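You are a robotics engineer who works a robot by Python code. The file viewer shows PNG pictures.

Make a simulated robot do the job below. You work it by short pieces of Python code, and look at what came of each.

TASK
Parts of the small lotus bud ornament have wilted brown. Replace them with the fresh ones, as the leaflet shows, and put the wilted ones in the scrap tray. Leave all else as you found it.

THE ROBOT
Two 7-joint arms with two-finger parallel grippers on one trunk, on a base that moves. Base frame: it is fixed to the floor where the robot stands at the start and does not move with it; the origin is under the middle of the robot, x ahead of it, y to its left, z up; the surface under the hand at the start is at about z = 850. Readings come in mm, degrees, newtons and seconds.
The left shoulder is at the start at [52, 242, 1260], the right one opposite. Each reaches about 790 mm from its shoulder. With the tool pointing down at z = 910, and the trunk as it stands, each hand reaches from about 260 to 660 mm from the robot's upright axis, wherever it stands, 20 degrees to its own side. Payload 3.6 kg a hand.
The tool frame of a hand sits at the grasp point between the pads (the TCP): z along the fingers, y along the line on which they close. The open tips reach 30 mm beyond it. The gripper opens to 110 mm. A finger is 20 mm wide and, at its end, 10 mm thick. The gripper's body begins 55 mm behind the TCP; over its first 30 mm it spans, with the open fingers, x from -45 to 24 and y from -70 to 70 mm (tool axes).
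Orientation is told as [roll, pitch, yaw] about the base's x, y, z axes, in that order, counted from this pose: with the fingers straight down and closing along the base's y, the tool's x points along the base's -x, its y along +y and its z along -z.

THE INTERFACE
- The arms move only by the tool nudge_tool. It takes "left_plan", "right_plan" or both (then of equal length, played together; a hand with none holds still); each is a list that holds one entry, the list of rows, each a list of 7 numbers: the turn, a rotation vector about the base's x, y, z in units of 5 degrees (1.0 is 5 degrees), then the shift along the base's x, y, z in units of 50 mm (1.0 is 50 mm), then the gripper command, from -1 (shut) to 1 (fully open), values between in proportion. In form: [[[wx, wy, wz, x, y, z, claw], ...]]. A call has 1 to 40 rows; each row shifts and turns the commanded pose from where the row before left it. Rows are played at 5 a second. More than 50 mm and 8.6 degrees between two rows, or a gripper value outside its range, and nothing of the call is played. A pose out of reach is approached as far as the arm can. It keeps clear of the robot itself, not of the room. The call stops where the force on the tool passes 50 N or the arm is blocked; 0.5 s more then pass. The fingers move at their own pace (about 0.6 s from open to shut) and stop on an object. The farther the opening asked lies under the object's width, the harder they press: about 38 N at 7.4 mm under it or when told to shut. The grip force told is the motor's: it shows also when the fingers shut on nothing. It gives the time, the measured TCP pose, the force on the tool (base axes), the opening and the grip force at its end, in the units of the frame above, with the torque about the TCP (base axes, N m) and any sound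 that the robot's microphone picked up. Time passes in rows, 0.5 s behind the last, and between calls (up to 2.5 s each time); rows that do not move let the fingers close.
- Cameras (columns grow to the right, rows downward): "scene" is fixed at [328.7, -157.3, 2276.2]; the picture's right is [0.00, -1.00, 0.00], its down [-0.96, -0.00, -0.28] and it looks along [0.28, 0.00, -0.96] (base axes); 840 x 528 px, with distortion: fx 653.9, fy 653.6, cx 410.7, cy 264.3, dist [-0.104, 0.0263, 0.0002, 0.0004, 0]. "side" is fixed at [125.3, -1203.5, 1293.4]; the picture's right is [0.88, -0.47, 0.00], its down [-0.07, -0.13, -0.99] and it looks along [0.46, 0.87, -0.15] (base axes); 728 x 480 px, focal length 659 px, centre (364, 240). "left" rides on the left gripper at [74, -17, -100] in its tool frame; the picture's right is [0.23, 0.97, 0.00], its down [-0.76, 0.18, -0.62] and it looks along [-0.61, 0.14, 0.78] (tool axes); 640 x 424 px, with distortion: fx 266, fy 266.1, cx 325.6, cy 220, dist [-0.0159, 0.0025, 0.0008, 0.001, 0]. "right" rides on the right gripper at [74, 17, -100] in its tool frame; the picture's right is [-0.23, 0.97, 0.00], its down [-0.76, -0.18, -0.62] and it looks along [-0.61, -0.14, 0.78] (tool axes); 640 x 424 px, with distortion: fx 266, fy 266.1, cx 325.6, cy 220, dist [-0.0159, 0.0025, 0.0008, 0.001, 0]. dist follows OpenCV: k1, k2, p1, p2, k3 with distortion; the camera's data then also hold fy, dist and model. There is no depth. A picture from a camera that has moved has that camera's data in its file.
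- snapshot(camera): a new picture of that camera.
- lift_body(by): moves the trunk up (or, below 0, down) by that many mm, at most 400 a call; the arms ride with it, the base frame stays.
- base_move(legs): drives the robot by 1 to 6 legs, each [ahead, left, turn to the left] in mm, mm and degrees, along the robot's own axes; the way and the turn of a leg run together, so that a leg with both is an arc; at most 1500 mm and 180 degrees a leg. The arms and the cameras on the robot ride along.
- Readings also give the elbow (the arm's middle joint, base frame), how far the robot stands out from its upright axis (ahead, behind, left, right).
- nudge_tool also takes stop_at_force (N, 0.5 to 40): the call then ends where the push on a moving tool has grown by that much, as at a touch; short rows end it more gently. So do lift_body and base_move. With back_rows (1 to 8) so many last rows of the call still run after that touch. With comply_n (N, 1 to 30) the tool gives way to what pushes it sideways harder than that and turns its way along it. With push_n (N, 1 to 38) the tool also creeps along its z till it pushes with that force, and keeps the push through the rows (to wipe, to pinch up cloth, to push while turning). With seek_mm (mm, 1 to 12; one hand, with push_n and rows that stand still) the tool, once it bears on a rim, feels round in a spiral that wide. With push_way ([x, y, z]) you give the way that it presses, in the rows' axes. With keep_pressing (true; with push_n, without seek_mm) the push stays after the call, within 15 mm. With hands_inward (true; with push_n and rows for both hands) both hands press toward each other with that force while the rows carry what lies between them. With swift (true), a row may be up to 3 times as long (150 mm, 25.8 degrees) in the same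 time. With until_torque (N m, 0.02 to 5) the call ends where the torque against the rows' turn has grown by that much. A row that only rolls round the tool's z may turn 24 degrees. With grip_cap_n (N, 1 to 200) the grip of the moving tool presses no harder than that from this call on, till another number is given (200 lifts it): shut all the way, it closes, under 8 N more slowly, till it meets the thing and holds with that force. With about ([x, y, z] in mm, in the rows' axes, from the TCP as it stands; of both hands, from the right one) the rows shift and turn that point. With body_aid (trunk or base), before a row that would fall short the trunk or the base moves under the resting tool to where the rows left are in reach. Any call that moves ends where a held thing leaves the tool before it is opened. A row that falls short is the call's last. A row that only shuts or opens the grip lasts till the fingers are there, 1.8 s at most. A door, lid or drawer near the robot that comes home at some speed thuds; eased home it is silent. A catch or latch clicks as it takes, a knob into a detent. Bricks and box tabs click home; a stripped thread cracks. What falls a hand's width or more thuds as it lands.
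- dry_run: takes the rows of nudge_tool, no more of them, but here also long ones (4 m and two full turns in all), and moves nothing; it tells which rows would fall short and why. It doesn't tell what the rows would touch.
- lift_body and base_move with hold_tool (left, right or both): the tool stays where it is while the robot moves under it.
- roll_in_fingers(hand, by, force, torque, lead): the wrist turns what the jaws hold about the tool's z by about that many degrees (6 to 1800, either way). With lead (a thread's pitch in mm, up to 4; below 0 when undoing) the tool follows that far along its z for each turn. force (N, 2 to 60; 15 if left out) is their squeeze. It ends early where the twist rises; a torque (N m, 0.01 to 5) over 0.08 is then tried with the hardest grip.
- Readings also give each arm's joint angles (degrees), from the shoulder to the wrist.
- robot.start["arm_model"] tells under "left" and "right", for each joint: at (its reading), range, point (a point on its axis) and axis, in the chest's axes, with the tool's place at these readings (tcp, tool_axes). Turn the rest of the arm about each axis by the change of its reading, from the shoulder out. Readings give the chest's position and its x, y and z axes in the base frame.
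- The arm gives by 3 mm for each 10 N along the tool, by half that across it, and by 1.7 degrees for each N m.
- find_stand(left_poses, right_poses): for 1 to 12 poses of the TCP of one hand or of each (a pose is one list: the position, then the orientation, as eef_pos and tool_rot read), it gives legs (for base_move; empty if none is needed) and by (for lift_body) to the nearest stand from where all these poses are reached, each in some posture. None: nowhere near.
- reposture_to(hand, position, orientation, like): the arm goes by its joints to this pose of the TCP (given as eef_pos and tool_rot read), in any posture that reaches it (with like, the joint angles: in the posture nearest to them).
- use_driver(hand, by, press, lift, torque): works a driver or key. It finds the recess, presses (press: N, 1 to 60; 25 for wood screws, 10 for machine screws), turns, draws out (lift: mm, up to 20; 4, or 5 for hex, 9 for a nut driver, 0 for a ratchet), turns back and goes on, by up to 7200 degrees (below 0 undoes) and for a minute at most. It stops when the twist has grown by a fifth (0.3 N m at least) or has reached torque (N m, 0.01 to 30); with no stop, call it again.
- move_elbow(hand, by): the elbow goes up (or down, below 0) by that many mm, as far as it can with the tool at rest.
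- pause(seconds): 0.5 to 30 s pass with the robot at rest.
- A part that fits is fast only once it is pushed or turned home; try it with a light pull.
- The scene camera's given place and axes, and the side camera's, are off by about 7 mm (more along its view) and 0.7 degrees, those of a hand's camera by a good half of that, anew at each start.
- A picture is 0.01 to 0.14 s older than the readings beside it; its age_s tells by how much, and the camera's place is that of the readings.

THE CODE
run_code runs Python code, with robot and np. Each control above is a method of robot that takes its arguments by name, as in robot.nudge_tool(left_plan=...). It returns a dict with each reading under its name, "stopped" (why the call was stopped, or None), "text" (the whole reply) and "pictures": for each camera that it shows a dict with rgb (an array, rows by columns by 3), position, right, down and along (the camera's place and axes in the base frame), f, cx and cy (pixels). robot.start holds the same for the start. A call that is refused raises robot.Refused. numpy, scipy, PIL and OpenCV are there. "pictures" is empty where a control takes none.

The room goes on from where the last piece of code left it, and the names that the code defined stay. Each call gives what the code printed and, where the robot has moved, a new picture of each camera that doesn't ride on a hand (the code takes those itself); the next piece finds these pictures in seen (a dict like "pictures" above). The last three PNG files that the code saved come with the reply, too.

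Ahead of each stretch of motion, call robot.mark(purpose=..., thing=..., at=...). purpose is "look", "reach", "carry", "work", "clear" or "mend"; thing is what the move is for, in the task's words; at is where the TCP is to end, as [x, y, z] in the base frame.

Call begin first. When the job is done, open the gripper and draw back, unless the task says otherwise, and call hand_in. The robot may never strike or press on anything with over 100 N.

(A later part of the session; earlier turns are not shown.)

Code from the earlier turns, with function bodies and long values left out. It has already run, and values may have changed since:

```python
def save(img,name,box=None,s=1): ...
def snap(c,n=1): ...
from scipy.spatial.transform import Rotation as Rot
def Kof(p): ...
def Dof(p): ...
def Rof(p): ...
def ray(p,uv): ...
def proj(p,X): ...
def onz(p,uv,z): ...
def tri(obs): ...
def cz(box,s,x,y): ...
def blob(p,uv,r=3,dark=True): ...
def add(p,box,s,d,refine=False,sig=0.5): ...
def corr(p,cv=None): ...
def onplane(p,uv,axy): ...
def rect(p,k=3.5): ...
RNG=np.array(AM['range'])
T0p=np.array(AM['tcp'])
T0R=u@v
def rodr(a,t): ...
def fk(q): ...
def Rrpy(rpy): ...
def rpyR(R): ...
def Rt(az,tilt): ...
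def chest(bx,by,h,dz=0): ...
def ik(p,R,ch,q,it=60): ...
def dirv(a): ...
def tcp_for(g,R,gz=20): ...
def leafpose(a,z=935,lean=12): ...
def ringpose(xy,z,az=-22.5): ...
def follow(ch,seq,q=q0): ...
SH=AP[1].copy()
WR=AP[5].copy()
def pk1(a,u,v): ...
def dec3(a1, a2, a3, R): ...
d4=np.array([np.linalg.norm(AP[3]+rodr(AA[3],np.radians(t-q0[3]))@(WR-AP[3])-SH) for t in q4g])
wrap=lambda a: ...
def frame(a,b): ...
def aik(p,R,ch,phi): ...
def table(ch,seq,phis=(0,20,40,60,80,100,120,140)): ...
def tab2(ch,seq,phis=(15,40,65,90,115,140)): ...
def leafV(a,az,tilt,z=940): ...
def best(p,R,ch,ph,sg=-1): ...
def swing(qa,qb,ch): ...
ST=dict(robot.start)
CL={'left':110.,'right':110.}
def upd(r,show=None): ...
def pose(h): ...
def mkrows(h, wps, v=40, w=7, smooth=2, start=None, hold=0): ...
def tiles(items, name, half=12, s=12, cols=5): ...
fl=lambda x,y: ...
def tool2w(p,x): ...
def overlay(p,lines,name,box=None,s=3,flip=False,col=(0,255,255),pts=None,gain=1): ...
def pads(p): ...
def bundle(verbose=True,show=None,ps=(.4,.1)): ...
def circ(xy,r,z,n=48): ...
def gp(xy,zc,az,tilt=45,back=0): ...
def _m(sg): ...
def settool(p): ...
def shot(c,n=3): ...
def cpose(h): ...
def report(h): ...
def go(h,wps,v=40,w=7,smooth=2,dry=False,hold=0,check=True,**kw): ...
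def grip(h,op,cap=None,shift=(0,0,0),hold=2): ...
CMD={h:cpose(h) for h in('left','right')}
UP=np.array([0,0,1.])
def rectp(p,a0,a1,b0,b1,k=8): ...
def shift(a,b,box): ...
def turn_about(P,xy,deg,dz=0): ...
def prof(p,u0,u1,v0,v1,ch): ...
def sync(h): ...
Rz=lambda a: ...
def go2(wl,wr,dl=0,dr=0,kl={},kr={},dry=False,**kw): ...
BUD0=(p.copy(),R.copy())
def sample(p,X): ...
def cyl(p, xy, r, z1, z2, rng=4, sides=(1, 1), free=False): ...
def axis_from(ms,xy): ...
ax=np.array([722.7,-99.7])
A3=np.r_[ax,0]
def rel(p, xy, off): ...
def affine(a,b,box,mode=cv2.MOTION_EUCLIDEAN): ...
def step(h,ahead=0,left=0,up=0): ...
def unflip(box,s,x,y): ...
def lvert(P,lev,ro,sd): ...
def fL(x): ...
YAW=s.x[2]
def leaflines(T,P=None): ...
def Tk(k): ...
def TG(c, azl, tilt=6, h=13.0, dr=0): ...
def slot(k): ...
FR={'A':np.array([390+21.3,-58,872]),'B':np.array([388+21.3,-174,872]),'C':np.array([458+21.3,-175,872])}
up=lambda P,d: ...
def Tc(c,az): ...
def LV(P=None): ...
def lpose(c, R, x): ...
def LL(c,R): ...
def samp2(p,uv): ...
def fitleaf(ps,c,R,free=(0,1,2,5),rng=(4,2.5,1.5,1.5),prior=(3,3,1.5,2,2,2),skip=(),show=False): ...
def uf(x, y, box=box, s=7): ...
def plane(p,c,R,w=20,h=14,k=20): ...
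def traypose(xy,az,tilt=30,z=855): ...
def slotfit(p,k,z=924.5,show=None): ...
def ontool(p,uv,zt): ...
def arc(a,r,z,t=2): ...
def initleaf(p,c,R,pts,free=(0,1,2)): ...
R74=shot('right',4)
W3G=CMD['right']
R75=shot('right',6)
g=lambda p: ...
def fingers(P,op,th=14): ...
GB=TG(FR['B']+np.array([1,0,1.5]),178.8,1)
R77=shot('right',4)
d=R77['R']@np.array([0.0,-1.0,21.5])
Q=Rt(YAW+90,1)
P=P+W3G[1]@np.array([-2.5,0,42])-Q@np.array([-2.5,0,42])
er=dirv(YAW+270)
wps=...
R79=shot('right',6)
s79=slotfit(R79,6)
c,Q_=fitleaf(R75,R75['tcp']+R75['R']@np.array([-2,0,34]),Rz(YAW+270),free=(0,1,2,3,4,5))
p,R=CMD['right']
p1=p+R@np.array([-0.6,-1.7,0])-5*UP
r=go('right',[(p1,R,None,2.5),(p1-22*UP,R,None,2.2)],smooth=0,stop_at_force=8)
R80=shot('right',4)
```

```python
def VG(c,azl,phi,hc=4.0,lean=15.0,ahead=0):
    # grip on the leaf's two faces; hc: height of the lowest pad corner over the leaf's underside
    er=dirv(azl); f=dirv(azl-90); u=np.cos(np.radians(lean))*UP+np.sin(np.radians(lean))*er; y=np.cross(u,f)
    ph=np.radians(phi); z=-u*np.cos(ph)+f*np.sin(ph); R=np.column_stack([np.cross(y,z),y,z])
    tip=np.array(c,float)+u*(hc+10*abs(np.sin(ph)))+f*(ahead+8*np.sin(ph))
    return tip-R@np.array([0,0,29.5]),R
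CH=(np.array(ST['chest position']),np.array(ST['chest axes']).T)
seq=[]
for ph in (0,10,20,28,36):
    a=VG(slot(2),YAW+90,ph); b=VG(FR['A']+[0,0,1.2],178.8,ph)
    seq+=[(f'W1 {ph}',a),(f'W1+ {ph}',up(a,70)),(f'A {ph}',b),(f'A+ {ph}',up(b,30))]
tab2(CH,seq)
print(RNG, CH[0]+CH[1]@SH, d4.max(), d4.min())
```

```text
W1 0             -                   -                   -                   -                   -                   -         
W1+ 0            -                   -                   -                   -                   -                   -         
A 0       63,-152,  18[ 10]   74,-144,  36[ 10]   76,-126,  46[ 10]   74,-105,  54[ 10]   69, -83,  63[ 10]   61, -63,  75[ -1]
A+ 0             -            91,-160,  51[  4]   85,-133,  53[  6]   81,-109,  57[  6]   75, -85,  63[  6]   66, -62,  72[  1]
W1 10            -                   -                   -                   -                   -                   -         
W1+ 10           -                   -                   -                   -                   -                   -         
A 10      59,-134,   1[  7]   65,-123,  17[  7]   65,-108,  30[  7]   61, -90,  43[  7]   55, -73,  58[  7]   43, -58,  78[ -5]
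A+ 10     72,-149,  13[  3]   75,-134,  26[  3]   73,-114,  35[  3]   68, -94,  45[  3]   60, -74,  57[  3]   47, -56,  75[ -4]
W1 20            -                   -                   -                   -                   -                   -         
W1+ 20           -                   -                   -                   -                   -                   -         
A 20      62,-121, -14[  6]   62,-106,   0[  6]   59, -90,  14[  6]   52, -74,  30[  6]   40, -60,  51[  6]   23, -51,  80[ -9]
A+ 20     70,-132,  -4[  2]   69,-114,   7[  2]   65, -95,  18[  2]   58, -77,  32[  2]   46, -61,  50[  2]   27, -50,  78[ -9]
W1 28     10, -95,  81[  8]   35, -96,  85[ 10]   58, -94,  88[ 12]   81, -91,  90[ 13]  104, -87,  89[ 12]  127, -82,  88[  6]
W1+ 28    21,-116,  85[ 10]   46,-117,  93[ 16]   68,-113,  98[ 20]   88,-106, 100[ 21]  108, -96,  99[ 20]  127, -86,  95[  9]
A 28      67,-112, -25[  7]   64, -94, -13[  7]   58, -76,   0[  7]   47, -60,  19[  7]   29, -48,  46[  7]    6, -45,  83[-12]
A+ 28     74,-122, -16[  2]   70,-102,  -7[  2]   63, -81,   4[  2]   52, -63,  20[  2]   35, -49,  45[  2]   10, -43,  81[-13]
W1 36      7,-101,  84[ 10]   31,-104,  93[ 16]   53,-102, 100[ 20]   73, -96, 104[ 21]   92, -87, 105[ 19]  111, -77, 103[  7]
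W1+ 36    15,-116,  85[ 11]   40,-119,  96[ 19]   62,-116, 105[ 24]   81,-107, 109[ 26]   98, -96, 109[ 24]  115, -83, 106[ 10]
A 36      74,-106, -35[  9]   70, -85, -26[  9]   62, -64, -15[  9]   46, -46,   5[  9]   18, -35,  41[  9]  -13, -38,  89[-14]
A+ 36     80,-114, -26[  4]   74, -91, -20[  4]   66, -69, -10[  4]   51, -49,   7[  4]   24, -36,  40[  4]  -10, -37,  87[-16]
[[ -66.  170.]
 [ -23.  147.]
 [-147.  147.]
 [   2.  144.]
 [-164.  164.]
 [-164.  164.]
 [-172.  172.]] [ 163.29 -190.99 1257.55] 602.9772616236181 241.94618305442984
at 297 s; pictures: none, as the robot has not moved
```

```python
G1=VG(slot(2)+0.3*dirv(YAW+90),YAW+90,32)
wr=lambda P: P[0]+P[1]@T0R.T@(WR-T0p)
print('wrist',wr(G1),wr(up(G1,70)), 'offset',T0R.T@(WR-T0p), G1[0], rpyR(G1[1]))
bud=CMD['left'][0]+CMD['left'][1]@BUD0[1].T@(np.r_[ax,1130]-BUD0[0]); print('bud',bud, np.linalg.norm((wr(G1)-bud)[:2]))
sync('right'); p,R=CMD['right']
u1=-G1[1][:,2]; ul=np.cos(np.radians(15))*UP+np.sin(np.radians(15))*dirv(YAW+90)
from scipy.spatial.transform import Slerp
def mix(Ra,Rb,t): return Slerp([0,1],Rot.from_matrix([Ra,Rb]))(t).as_matrix()
pol=lambda a,r,z: np.r_[A3[:2],z]+r*dirv(a)
PRE1=(G1[0]+22*ul,G1[1])
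wps=[(p+45*UP,R,56,20),(pol(243,99,1036),mix(R,G1[1],0.03),50,25),(pol(205,118,1046),mix(R,G1[1],0.3),40),(pol(160,125,1050),mix(R,G1[1],0.62),30),(pol(115,125,1048),mix(R,G1[1],0.9),26),(G1[0]+82*ul,G1[1],26,30),(G1[0]+55*ul,G1[1],26,20),(*PRE1,26,15)]
CL['right']=55; tr=go('right',wps,w=8,dry=True); CL['right']=0
for w_ in wps: print(np.round(w_[0]),np.round(wr(w_[:2])),np.round(np.linalg.norm((wr(w_[:2])-A3)[:2])))
```

```text
wrist [ 676.61   72.96 1113.09] [ 676.61   72.96 1183.09] offset [   0.04    0.05 -190.05] [751.77  -6.06 957.45] [-17.53 -30.79 -14.73]
bud [ 592.96  225.93 1217.37] 174.34759226349595
DRY 23 every row is in reach
[ 684. -183. 1004.] [ 684. -187. 1194.] 95.0
[ 678. -188. 1036.] [ 674. -191. 1226.] 104.0
[ 616. -150. 1046.] [ 579. -142. 1232.] 150.0
[ 605.  -57. 1050.] [ 540.  -22. 1225.] 199.0
[ 670.   14. 1048.] [ 594.   81. 1209.] 221.0
[ 760.   13. 1037.] [ 685.   92. 1192.] 196.0
[ 758.    7. 1011.] [ 682.   86. 1166.] 190.0
[754.  -1. 979.] [ 679.   78. 1134.] 183.0
at 297 s; pictures: scene, side
```

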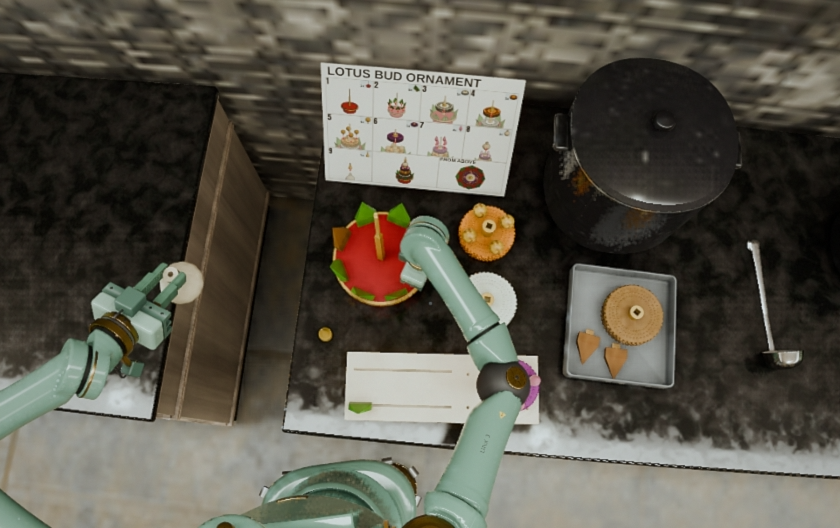

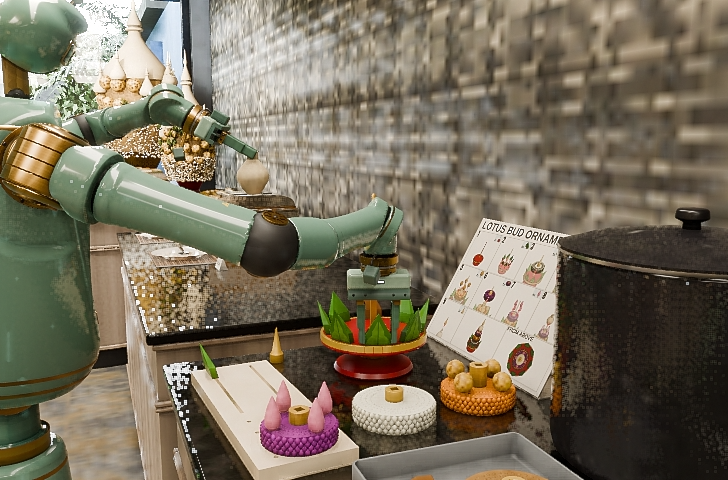

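```python
G1=VG(slot(2)+0.3*dirv(YAW+90),YAW+90,32,hc=7.5); PRE1=(G1[0]+20*ul,G1[1])
robot.mark(purpose='clear',thing='fresh leaf',at=(p+70*UP).tolist())
grip('right',55,hold=0)
robot.mark(purpose='reach',thing='wilted leaf',at=G1[0].tolist())
wps=[(p+45*UP,R,56,20),(pol(243,99,1038),mix(R,G1[1],0.03),56,25),(pol(205,112,1048),mix(R,G1[1],0.3),44),(pol(160,116,1052),mix(R,G1[1],0.62),32),(pol(115,114,1050),mix(R,G1[1],0.9),26),(G1[0]+84*ul,G1[1],25,30),(G1[0]+55*ul,G1[1],24,20),(*PRE1,23,15)]
r=go('right',wps,w=8)
R81=shot('right',4); D81=shot('side',4); S81=shot('scene',4)
overlay(R81,[l for k in (1,2,3) for l in leaflines(Tk(k))]+pads(R81),'a.png',(245,100,405,260),6.5,flip=True,gain=1.3)
overlay(D81,[l for k in (2,4,6) for l in leaflines(Tk(k))],'b.png',(300,250,440,370),8)
```

```text
t=298.4 stop=None right p=[686.1, -182.1, 958.5] rot=[0.5, -1.0, 66.0] F=[-0.3, -0.1, -0.4] T=[-0.04, -0.01, -0.01] open=55.2 grip=0.1
   q=[68.0, 36.0, -60.0, 68.0, 103.0, -112.0, 4.0] elbow=[433.0, -321.4, 1149.9] chest=[110.9, 45.1, 1259.1]
   > right joints allow a turn about the tool's z of: [170.0, -170.0]
   cam pose [ 683.68 -182.54  958.65] [ 0.49 -1.06 66.05] cam-cmd [-0.41  0.07 -0.56] [-0.    0.09 -0.03] read-cam(tool) [-1.38 -2.03  0.15]
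t=303.7 stop=None right p=[757.1, -1.0, 978.6] rot=[-17.8, -31.0, -14.5] F=[0.1, 0.1, 0.0] T=[0.04, -0.02, -0.03] open=23.1 grip=0.1
   q=[82.0, -5.0, -87.0, 30.0, 74.0, -99.0, 99.0] elbow=[450.9, -94.4, 1187.6] chest=[110.9, 45.3, 1259.1]
   > right joints allow a turn about the tool's z of: [70.0, -270.0]
   cam pose [755.53  -1.15 980.  ] [-17.8  -30.95 -14.63] cam-cmd [ 1.3  -0.65 -0.14] [-0.26 -0.1  -0.04] read-cam(tool) [-0.54  1.12  1.7 ]
at 304 s; pictures: scene, side, a.png, b.png
```

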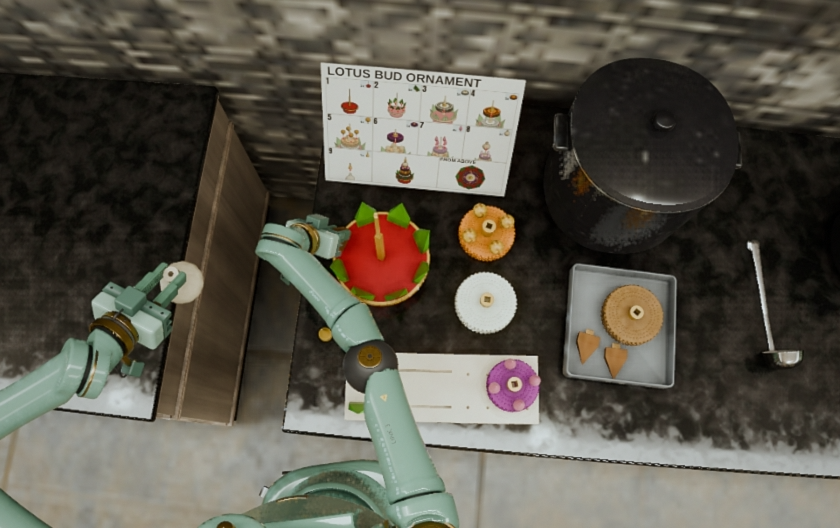

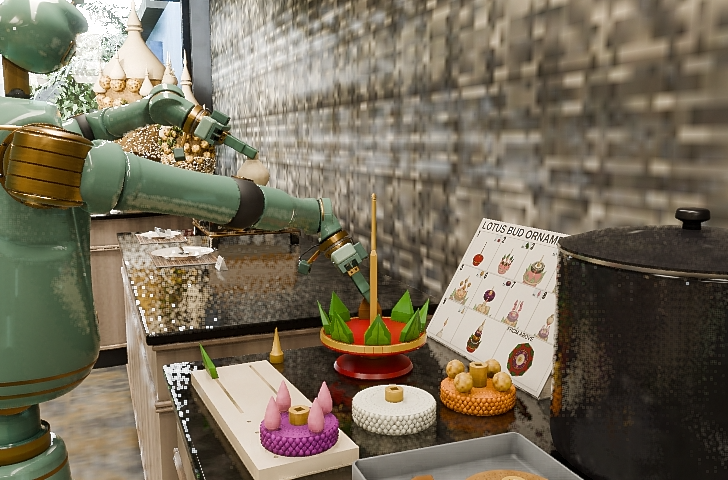

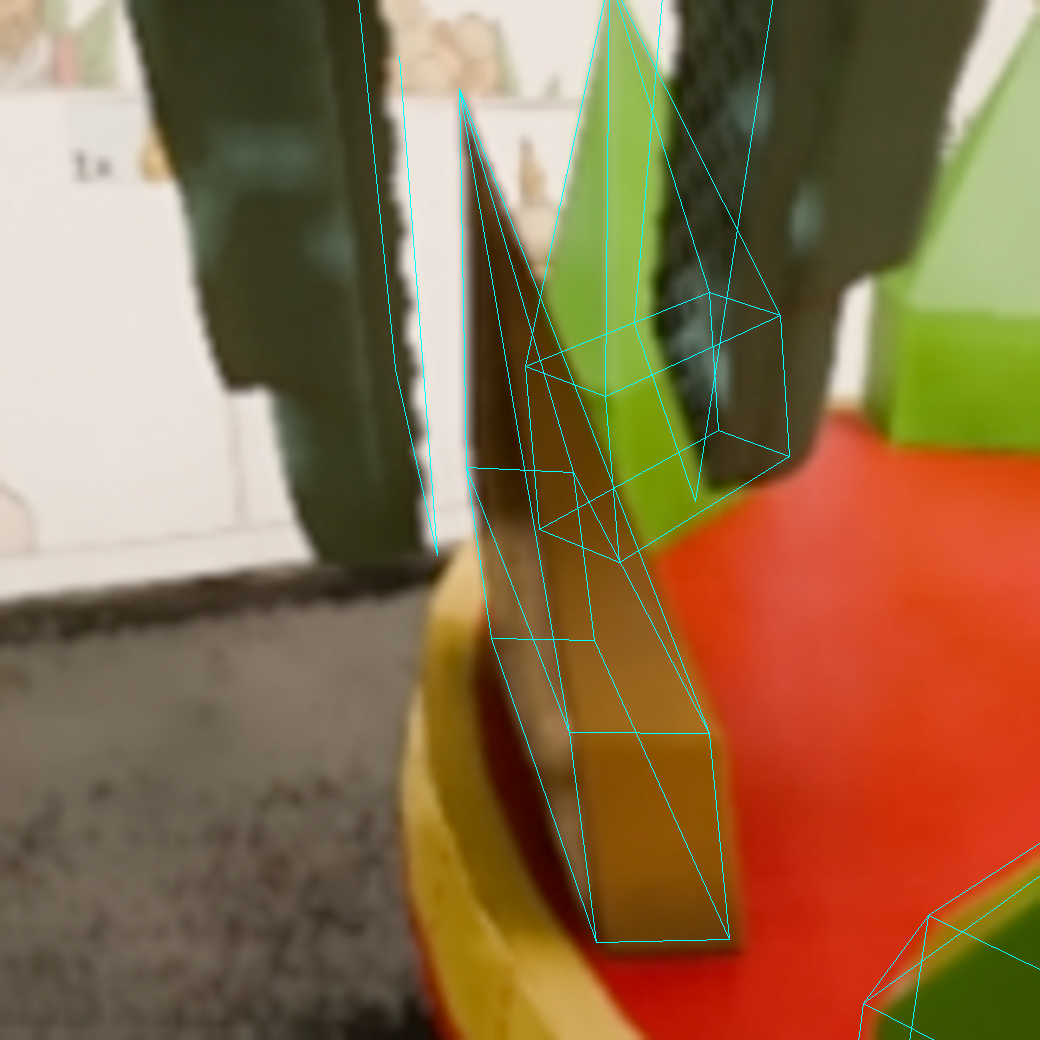

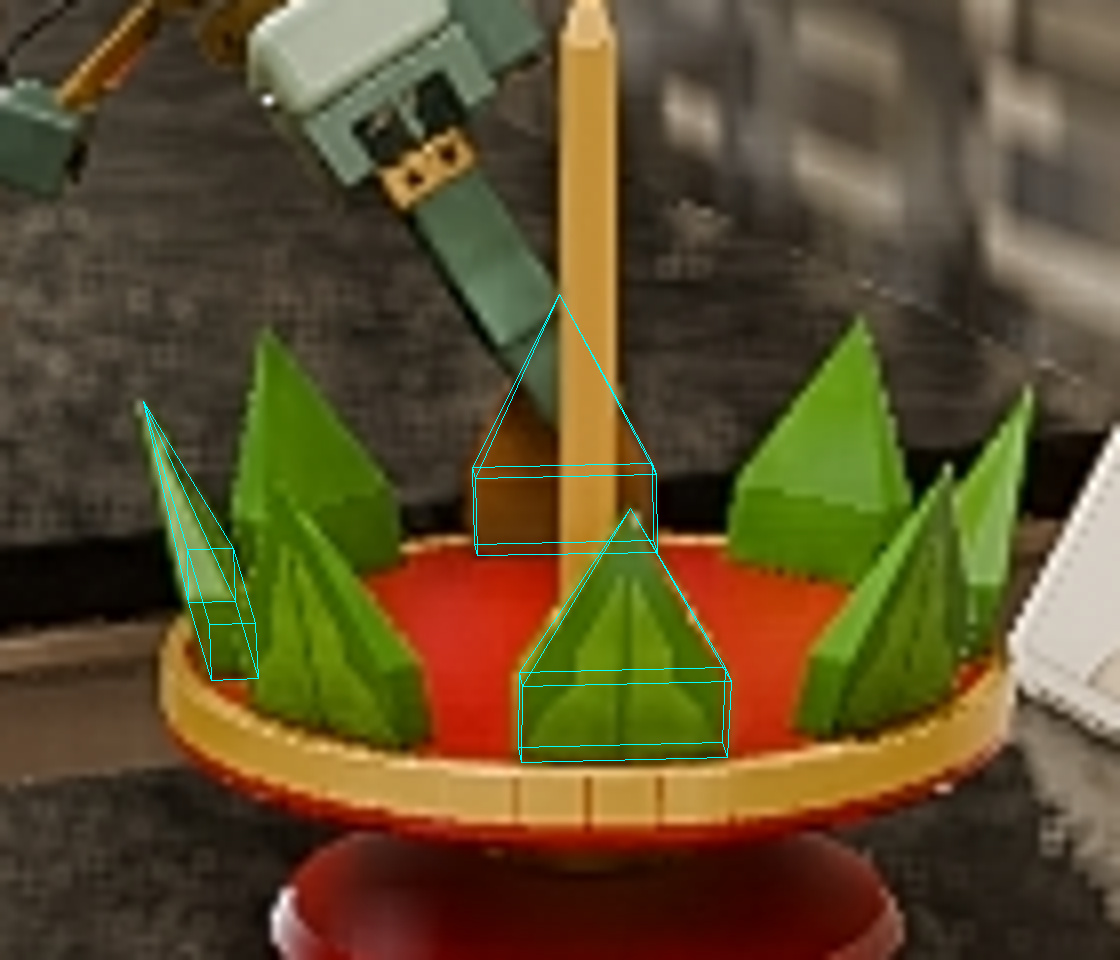

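```python
b81=(640-405,424-260,0,0); U=lambda x,y: uf(x,y,b81,6.5)
c,Q=initleaf(R81,slot(2),Rz(YAW+90),[(8,U(463,92)),(2,U(600,950)),(0,U(742,948)),(4,U(720,738)),(6,U(574,738))])
c81,Q81=fitleaf(R81,c,Q,free=(0,1,2,3,4,5),rng=(2,1.5,1.5))
overlay(R81,LL(c81,Q81)+pads(R81),'a.png',(245,100,405,260),6.5,flip=True,gain=1.3)
print('nominal at grip',G1[1].T@(slot(2)+0.3*dirv(YAW+90)-G1[0]),' at pre',G1[1].T@(slot(2)+0.3*dirv(YAW+90)-PRE1[0]))
def intool(p,c,Q):
    u=Q@np.array([np.sin(np.radians(15)),0,np.cos(np.radians(15))]); n=Q@np.array([np.cos(np.radians(15)),0,-np.sin(np.radians(15))])
    print('  c',p['R'].T@(c-p['tcp']),'mid',p['R'].T@(c+14*u-p['tcp']),'normal',np.round(p['R'].T@n,3),'up',np.round(p['R'].T@u,3))
intool(R81,c81,Q81)
```

```text
init [-0.32  1.11  0.11  0.    0.    0.  ] [-0.3  0.4 -0.5  0.   0.8  0.1  0.4 -0.3 -0.4 -0.2 -0.   0.1  0. ]
fit [-0.25  1.48 -1.18  3.41 -0.06  0.04] grow 0.08 n 136 med 0.14
   in tool [25.16 -0.32 53.79] rot [16.05 39.84 89.98]
nominal at grip [10.38 -0.   38.11]  at pre [20.98 -0.   55.07]
  c [25.16 -0.32 53.79] mid [17.04 -0.38 42.38] normal [ 0.01  1.   -0.01] up [-0.58 -0.   -0.81]
at 304 s; pictures: a.png
```

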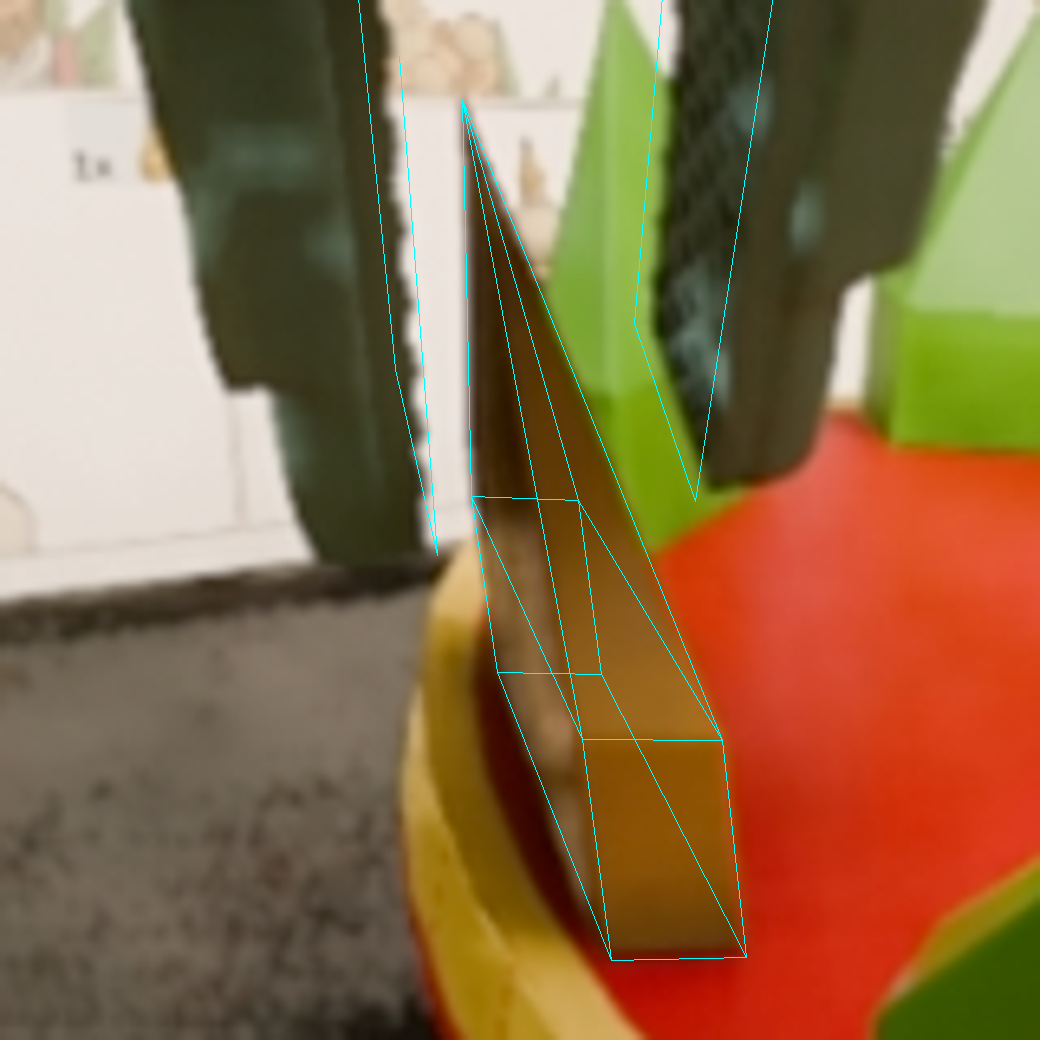

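```python
p,R=CMD['right']
P=G1[0]-2.2*dirv(YAW)+R@np.array([0,-0.2,0])
r=go('right',[(P,R,19)],v=6,smooth=0,stop_at_force=3)
assert not r['stopped']
R82=shot('right',4)
r=grip('right',0,cap=25,hold=2)
R83=shot('right',4); W1G=CMD['right']
g2=lambda p:(255*(p['rgb']/255)**0.75)[::-1,::-1][424-290:424-100,640-375:640-265]
if np.linalg.norm(ST['right_force'])<7:
    robot.mark(purpose='work',thing='wilted leaf',at=(P+24*UP).tolist())
    r=go('right',[(P+6*UP,R,None,2),(P+24*UP,R,None,5)],smooth=0,stop_at_force=6)
R84=shot('right',6); D84=shot('side',6)
save(np.hstack([g2(R82),g2(R83),g2(R84)]),'a.png',s=5)
save(D84['rgb'],'b.png',(340,270,410,335),14)
```

```text
t=305.5 stop=None right p=[752.8, -5.1, 961.2] rot=[-17.8, -30.7, -14.6] F=[-0.2, -0.2, -0.4] T=[0.02, 0.04, -0.03] open=18.9 grip=0.1
   q=[80.0, -5.0, -88.0, 30.0, 73.0, -97.0, 99.0] elbow=[451.7, -99.9, 1176.6] chest=[110.8, 45.4, 1259.1]
   > right joints allow a turn about the tool's z of: [70.0, -270.0]
   cam pose [752.86  -3.91 961.42] [-17.97 -30.8  -14.66] cam-cmd [2.81 0.61 0.54] [-0.36  0.08 -0.15] read-cam(tool) [-0.09 -1.01  0.66]
t=307.8 stop=None right p=[752.5, -4.1, 961.2] rot=[-17.7, -30.8, -14.9] F=[-0.3, -0.5, 0.1] T=[-0.12, -0.01, 0.01] open=10.9 grip=21.0
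   q=[80.0, -5.0, -87.0, 30.0, 73.0, -97.0, 99.0] elbow=[451.4, -96.8, 1178.5] chest=[110.4, 44.9, 1259.1]
   > right joints allow a turn about the tool's z of: [70.0, -270.0]
   cam pose [752.73  -5.52 960.13] [-17.72 -30.58 -14.97] cam-cmd [ 2.68 -1.   -0.75] [-0.1   0.24 -0.32] read-cam(tool) [-0.04  0.88 -1.56]
t=309.7 stop=None right p=[752.9, -4.0, 984.0] rot=[-17.7, -30.4, -14.9] F=[0.7, -0.2, 0.2] T=[0.03, 0.0, 0.0] open=10.9 grip=20.4
   q=[82.0, -2.0, -85.0, 35.0, 75.0, -102.0, 101.0] elbow=[456.9, -110.7, 1188.3] chest=[110.8, 45.4, 1259.1]
   > right joints allow a turn about the tool's z of: [70.0, -270.0]
   cam pose [753.4   -4.3  984.58] [-17.49 -30.48 -14.92] cam-cmd [ 3.35  0.22 -0.3 ] [ 0.11  0.29 -0.16] read-cam(tool) [0.78 0.21 0.16]
at 310 s; pictures: scene, side, a.png, b.png
```

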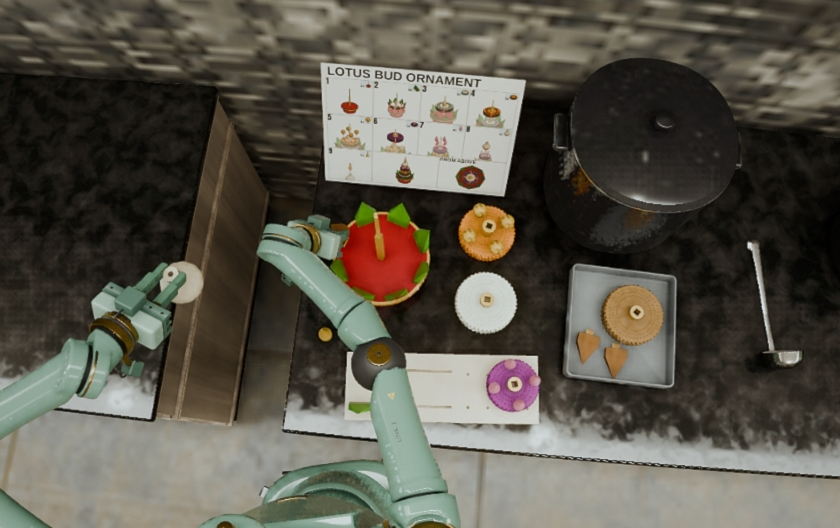

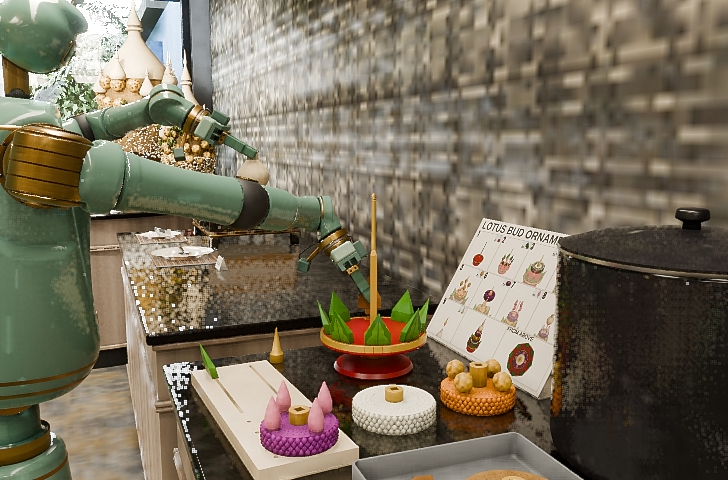

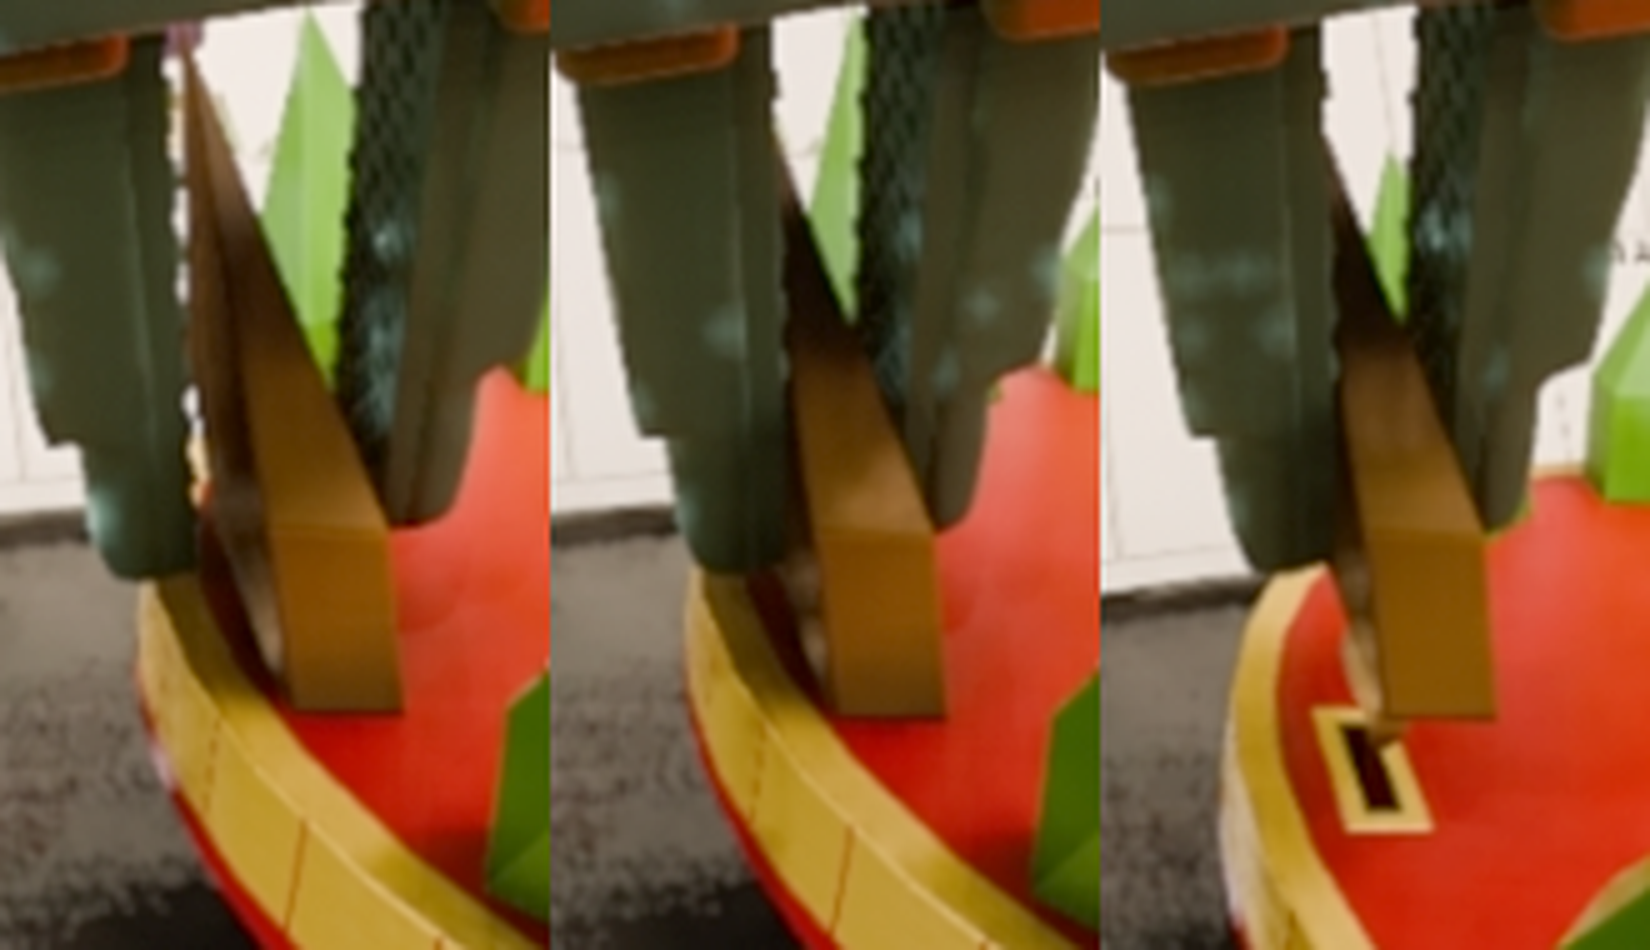

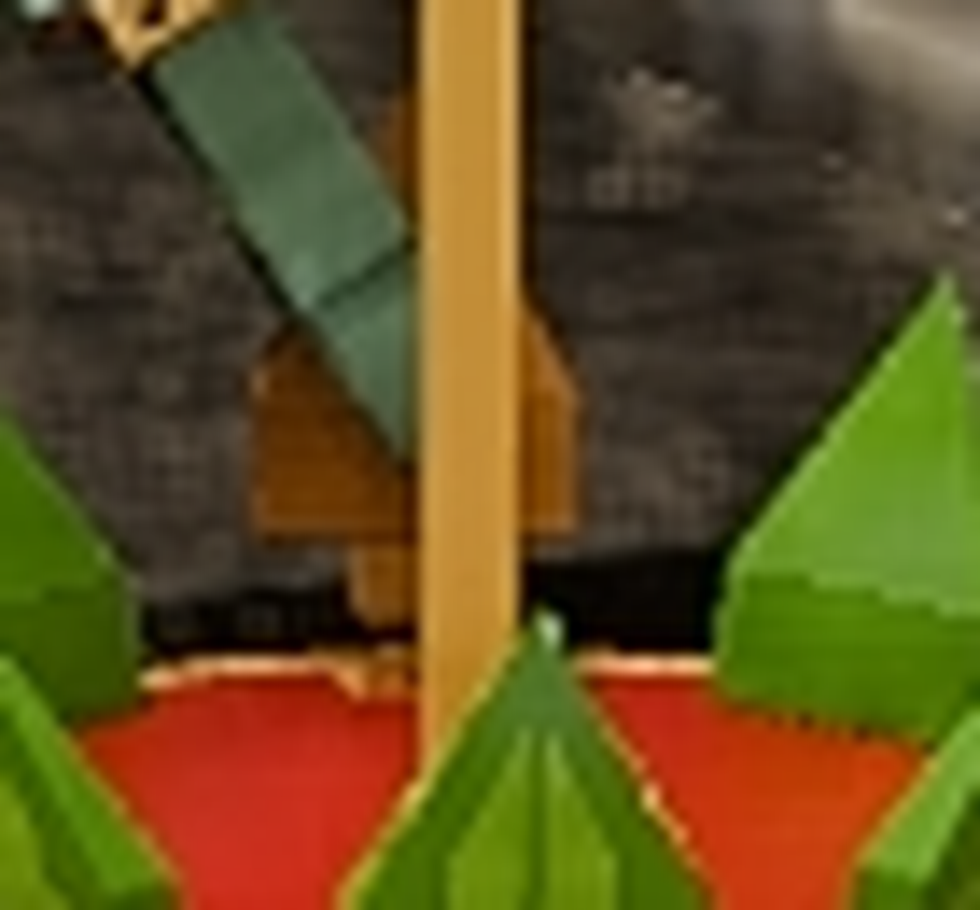

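```python
cT=np.array([11.5,0,37.5])   # leaf underside in the tool
T3=VG(np.array([668,-601,855+14.0])+1.2*dirv(75),75,32,hc=7.5,lean=20)
p,R=CMD['right']
robot.mark(purpose='carry',thing='wilted leaf',at=T3[0].tolist())
wps=[(p+np.array([-4,6,40]),R,None,22),(pol(88,112,1056),R,None,30),(pol(120,118,1060),R,None,40),(pol(165,128,1060),R,None,45),(np.array([590,-220,1052]),mix(R,T3[1],0.3),None,48),(np.array([615,-440,1020]),mix(R,T3[1],0.8),None,48),(T3[0]+np.array([-6,12,72]),T3[1],None,40),(T3[0]+12*UP,T3[1],None,25),(T3[0],T3[1],None,10)]
body=np.array([[x,y,-55] for x in(-45,24) for y in(-70,70)]+[[95,19,-110]]); print(np.round(T3[0]+body@T3[1].T),T3[0])
r=go('right',wps)
R85=shot('right'); save(R85['rgb'][::-1,::-1],'a.png',s=1.5)
```

```text
[[ 659. -627.  995.]
 [ 693. -500.  947.]
 [ 599. -624.  960.]
 [ 633. -497.  912.]
 [ 535. -517.  938.]] [ 660.65 -584.4   904.54]
t=315.2 stop=None right p=[663.4, -583.8, 913.4] rot=[-24.6, -29.9, -1.9] F=[6.5, -2.1, 20.3] T=[-0.35, 0.06, 0.18] open=10.6 grip=21.1
   q=[65.0, 69.0, -86.0, 57.0, 68.0, -46.0, 41.0] elbow=[322.9, -451.6, 1188.0] chest=[111.5, 45.7, 1258.9]
   > right joints allow a turn about the tool's z of: [130.0, -210.0]
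   cam pose [ 663.32 -585.8   913.94] [-24.74 -29.97  -2.07] cam-cmd [ 2.67 -1.4   9.4 ] [-1.31 -0.05  0.11] read-cam(tool) [ 0.26  2.02 -0.41]
at 315 s; pictures: scene, side, a.png
```

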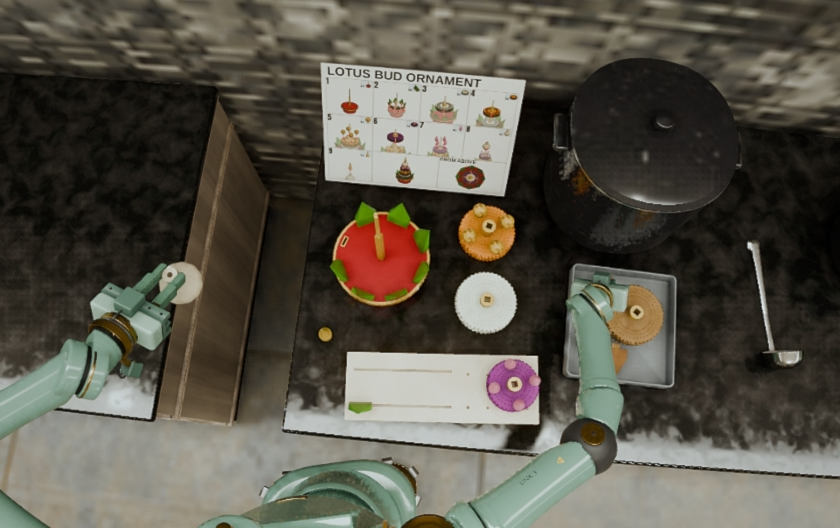

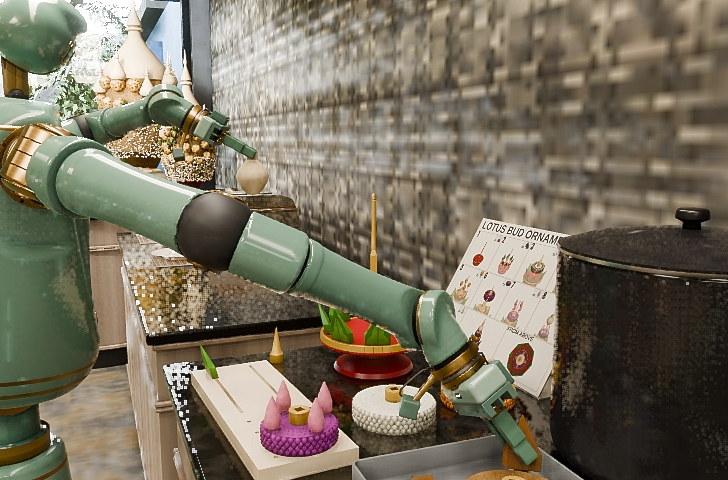

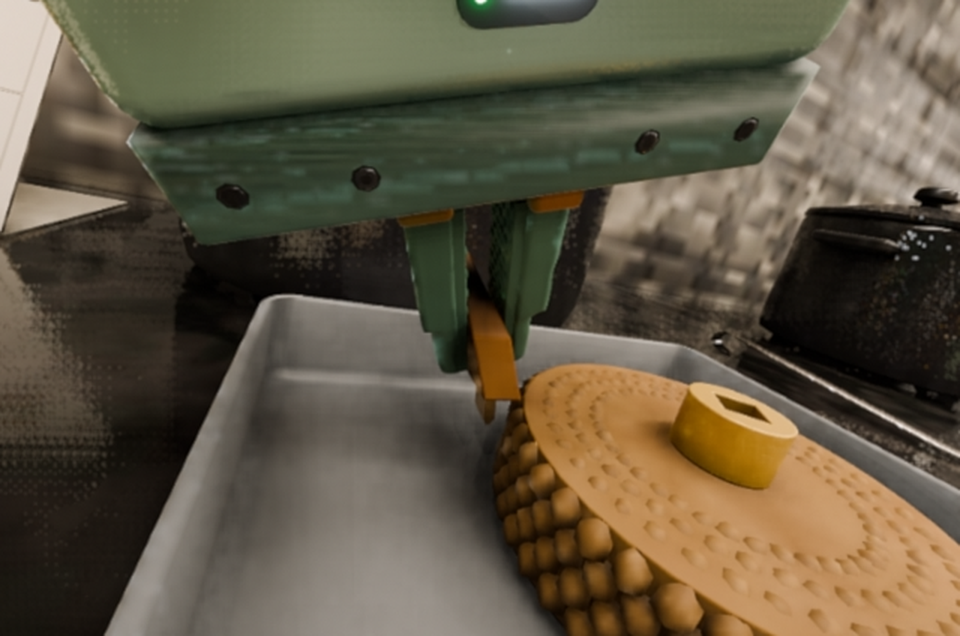

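```python
p,R=CMD['right']
robot.mark(purpose='mend',thing='wilted leaf',at=(p+np.array([1,8,3])).tolist())
r=go('right',[(p+np.array([0,1,9]),R),(p+np.array([1,8,8]),R),(p+np.array([1,9,2]),R)],v=7,smooth=0)
R86=shot('right'); save(R86['rgb'][::-1,::-1],'a.png',s=1.5)
GA=VG(FR['A']+[0.7,0,1.2],178.8,32,hc=7.5); ulA=np.cos(np.radians(15))*UP+np.sin(np.radians(15))*dirv(178.8)
print(GA[0],rpyR(GA[1]),wr(GA))
p,R=CMD['right']
wpsA=[(p+np.array([-6,4,60]),R,30,30),(np.array([600,-470,1020]),mix(R,GA[1],0.2),30,45),(np.array([520,-270,1015]),mix(R,GA[1],0.65),28,45),(np.array([460,-170,965]),mix(R,GA[1],0.95),26,40),(GA[0]+np.array([6,-62,26]),GA[1],25,30),(GA[0]+np.array([-2,-48,12]),GA[1],24,20),(GA[0]+12*ulA,GA[1],23,15)]
CL['right']=30; go('right',wpsA,w=8,dry=True); CL['right']=0
```

```text
t=316.7 stop=None right p=[663.6, -575.9, 905.1] rot=[-23.5, -29.4, -2.8] F=[-0.9, 1.0, 0.2] T=[-0.03, 0.0, 0.03] open=10.6 grip=21.3
   q=[64.0, 68.0, -86.0, 58.0, 68.0, -46.0, 43.0] elbow=[324.4, -451.7, 1185.2] chest=[111.4, 44.0, 1258.5]
   > right joints allow a turn about the tool's z of: [130.0, -220.0]
   cam pose [ 662.69 -575.37  905.91] [-23.52 -29.5   -2.82] cam-cmd [ 1.04  0.03 -0.63] [-0.23  0.38 -0.02] read-cam(tool) [-0.42  0.01  1.26]
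[402.48 -69.19 909.73] [-17.53 -30.79  97.99] [ 358.62 -169.04 1065.37]
DRY 24 every row is in reach
at 317 s; pictures: scene, side, a.png
```

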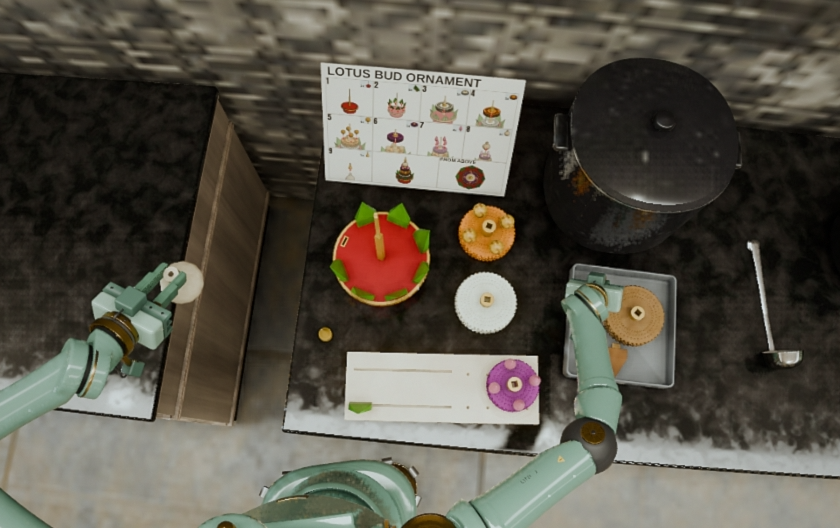

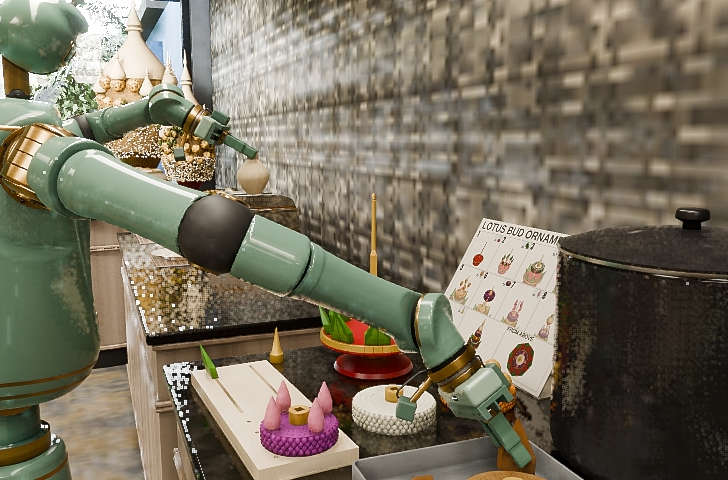

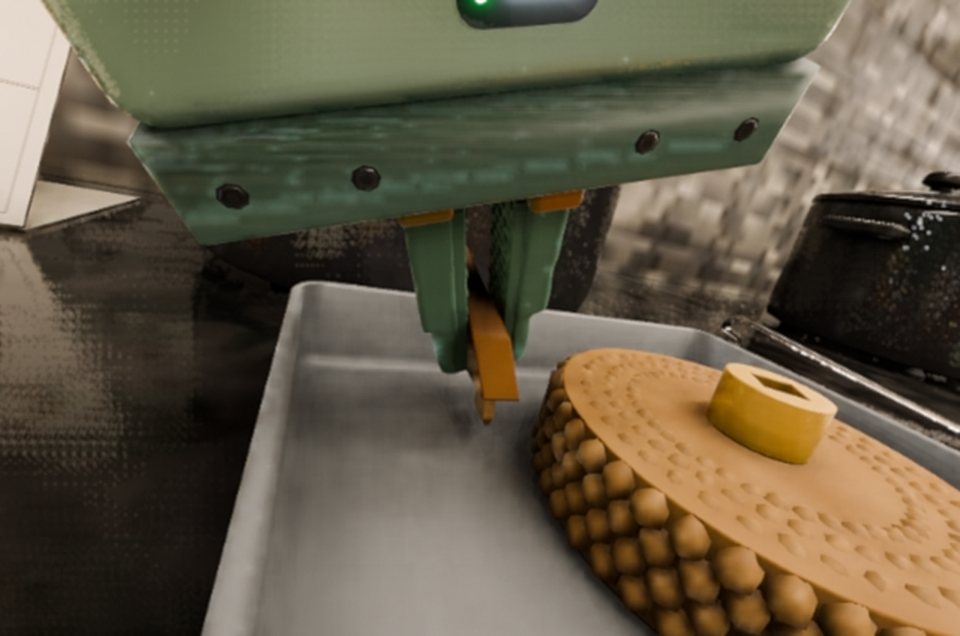

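```python
robot.mark(purpose='clear',thing='wilted leaf',at=(p+60*UP).tolist())
grip('right',30,hold=0)
robot.mark(purpose='reach',thing='fresh leaf',at=GA[0].tolist())
wpsA[0]=(p-60*R[:,2]+np.array([0,0,8]),R,30,25)
r=go('right',wpsA,w=8)
R87=shot('right',4); D87=shot('side',4); S87=shot('scene',4)
cA=FR['A']+[0.7,0,1.2]
overlay(R87,LL(cA,Rz(178.8))+pads(R87),'a.png',(245,100,405,280),5.5,flip=True,gain=1.3)
save(S87['rgb'],'b.png',(550,250,690,400),6)
```

```text
t=317.2 stop=None right p=[663.8, -575.7, 905.3] rot=[-23.5, -30.0, -2.8] F=[1.0, -0.1, 0.0] T=[0.05, -0.01, 0.0] open=29.8 grip=0.1
   q=[64.0, 69.0, -86.0, 59.0, 67.0, -46.0, 43.0] elbow=[324.4, -451.7, 1185.2] chest=[111.4, 44.0, 1258.5]
   > right joints allow a turn about the tool's z of: [130.0, -220.0]
   cam pose [ 664.69 -575.07  906.52] [-23.6  -30.06  -2.74] cam-cmd [ 3.03  0.33 -0.02] [-0.34 -0.17  0.01] read-cam(tool) [ 1.35 -0.36  0.84]
t=322.3 stop=None right p=[401.5, -68.0, 922.2] rot=[-17.5, -30.6, 97.8] F=[0.4, -0.5, -0.1] T=[0.0, -0.03, 0.01] open=23.1 grip=0.0
   q=[54.0, 66.0, -92.0, 140.0, 47.0, -55.0, 16.0] elbow=[316.4, -443.3, 1152.3] chest=[111.3, 44.1, 1259.0]
   > right joints allow a turn about the tool's z of: [190.0, -220.0]
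   cam pose [400.37 -66.55 922.96] [-17.56 -30.6   97.79] cam-cmd [1.   2.57 1.64] [-0.18 -0.05 -0.21] read-cam(tool) [ 1.75 -0.92  0.13]
at 322 s; pictures: scene, side, a.png, b.png
```

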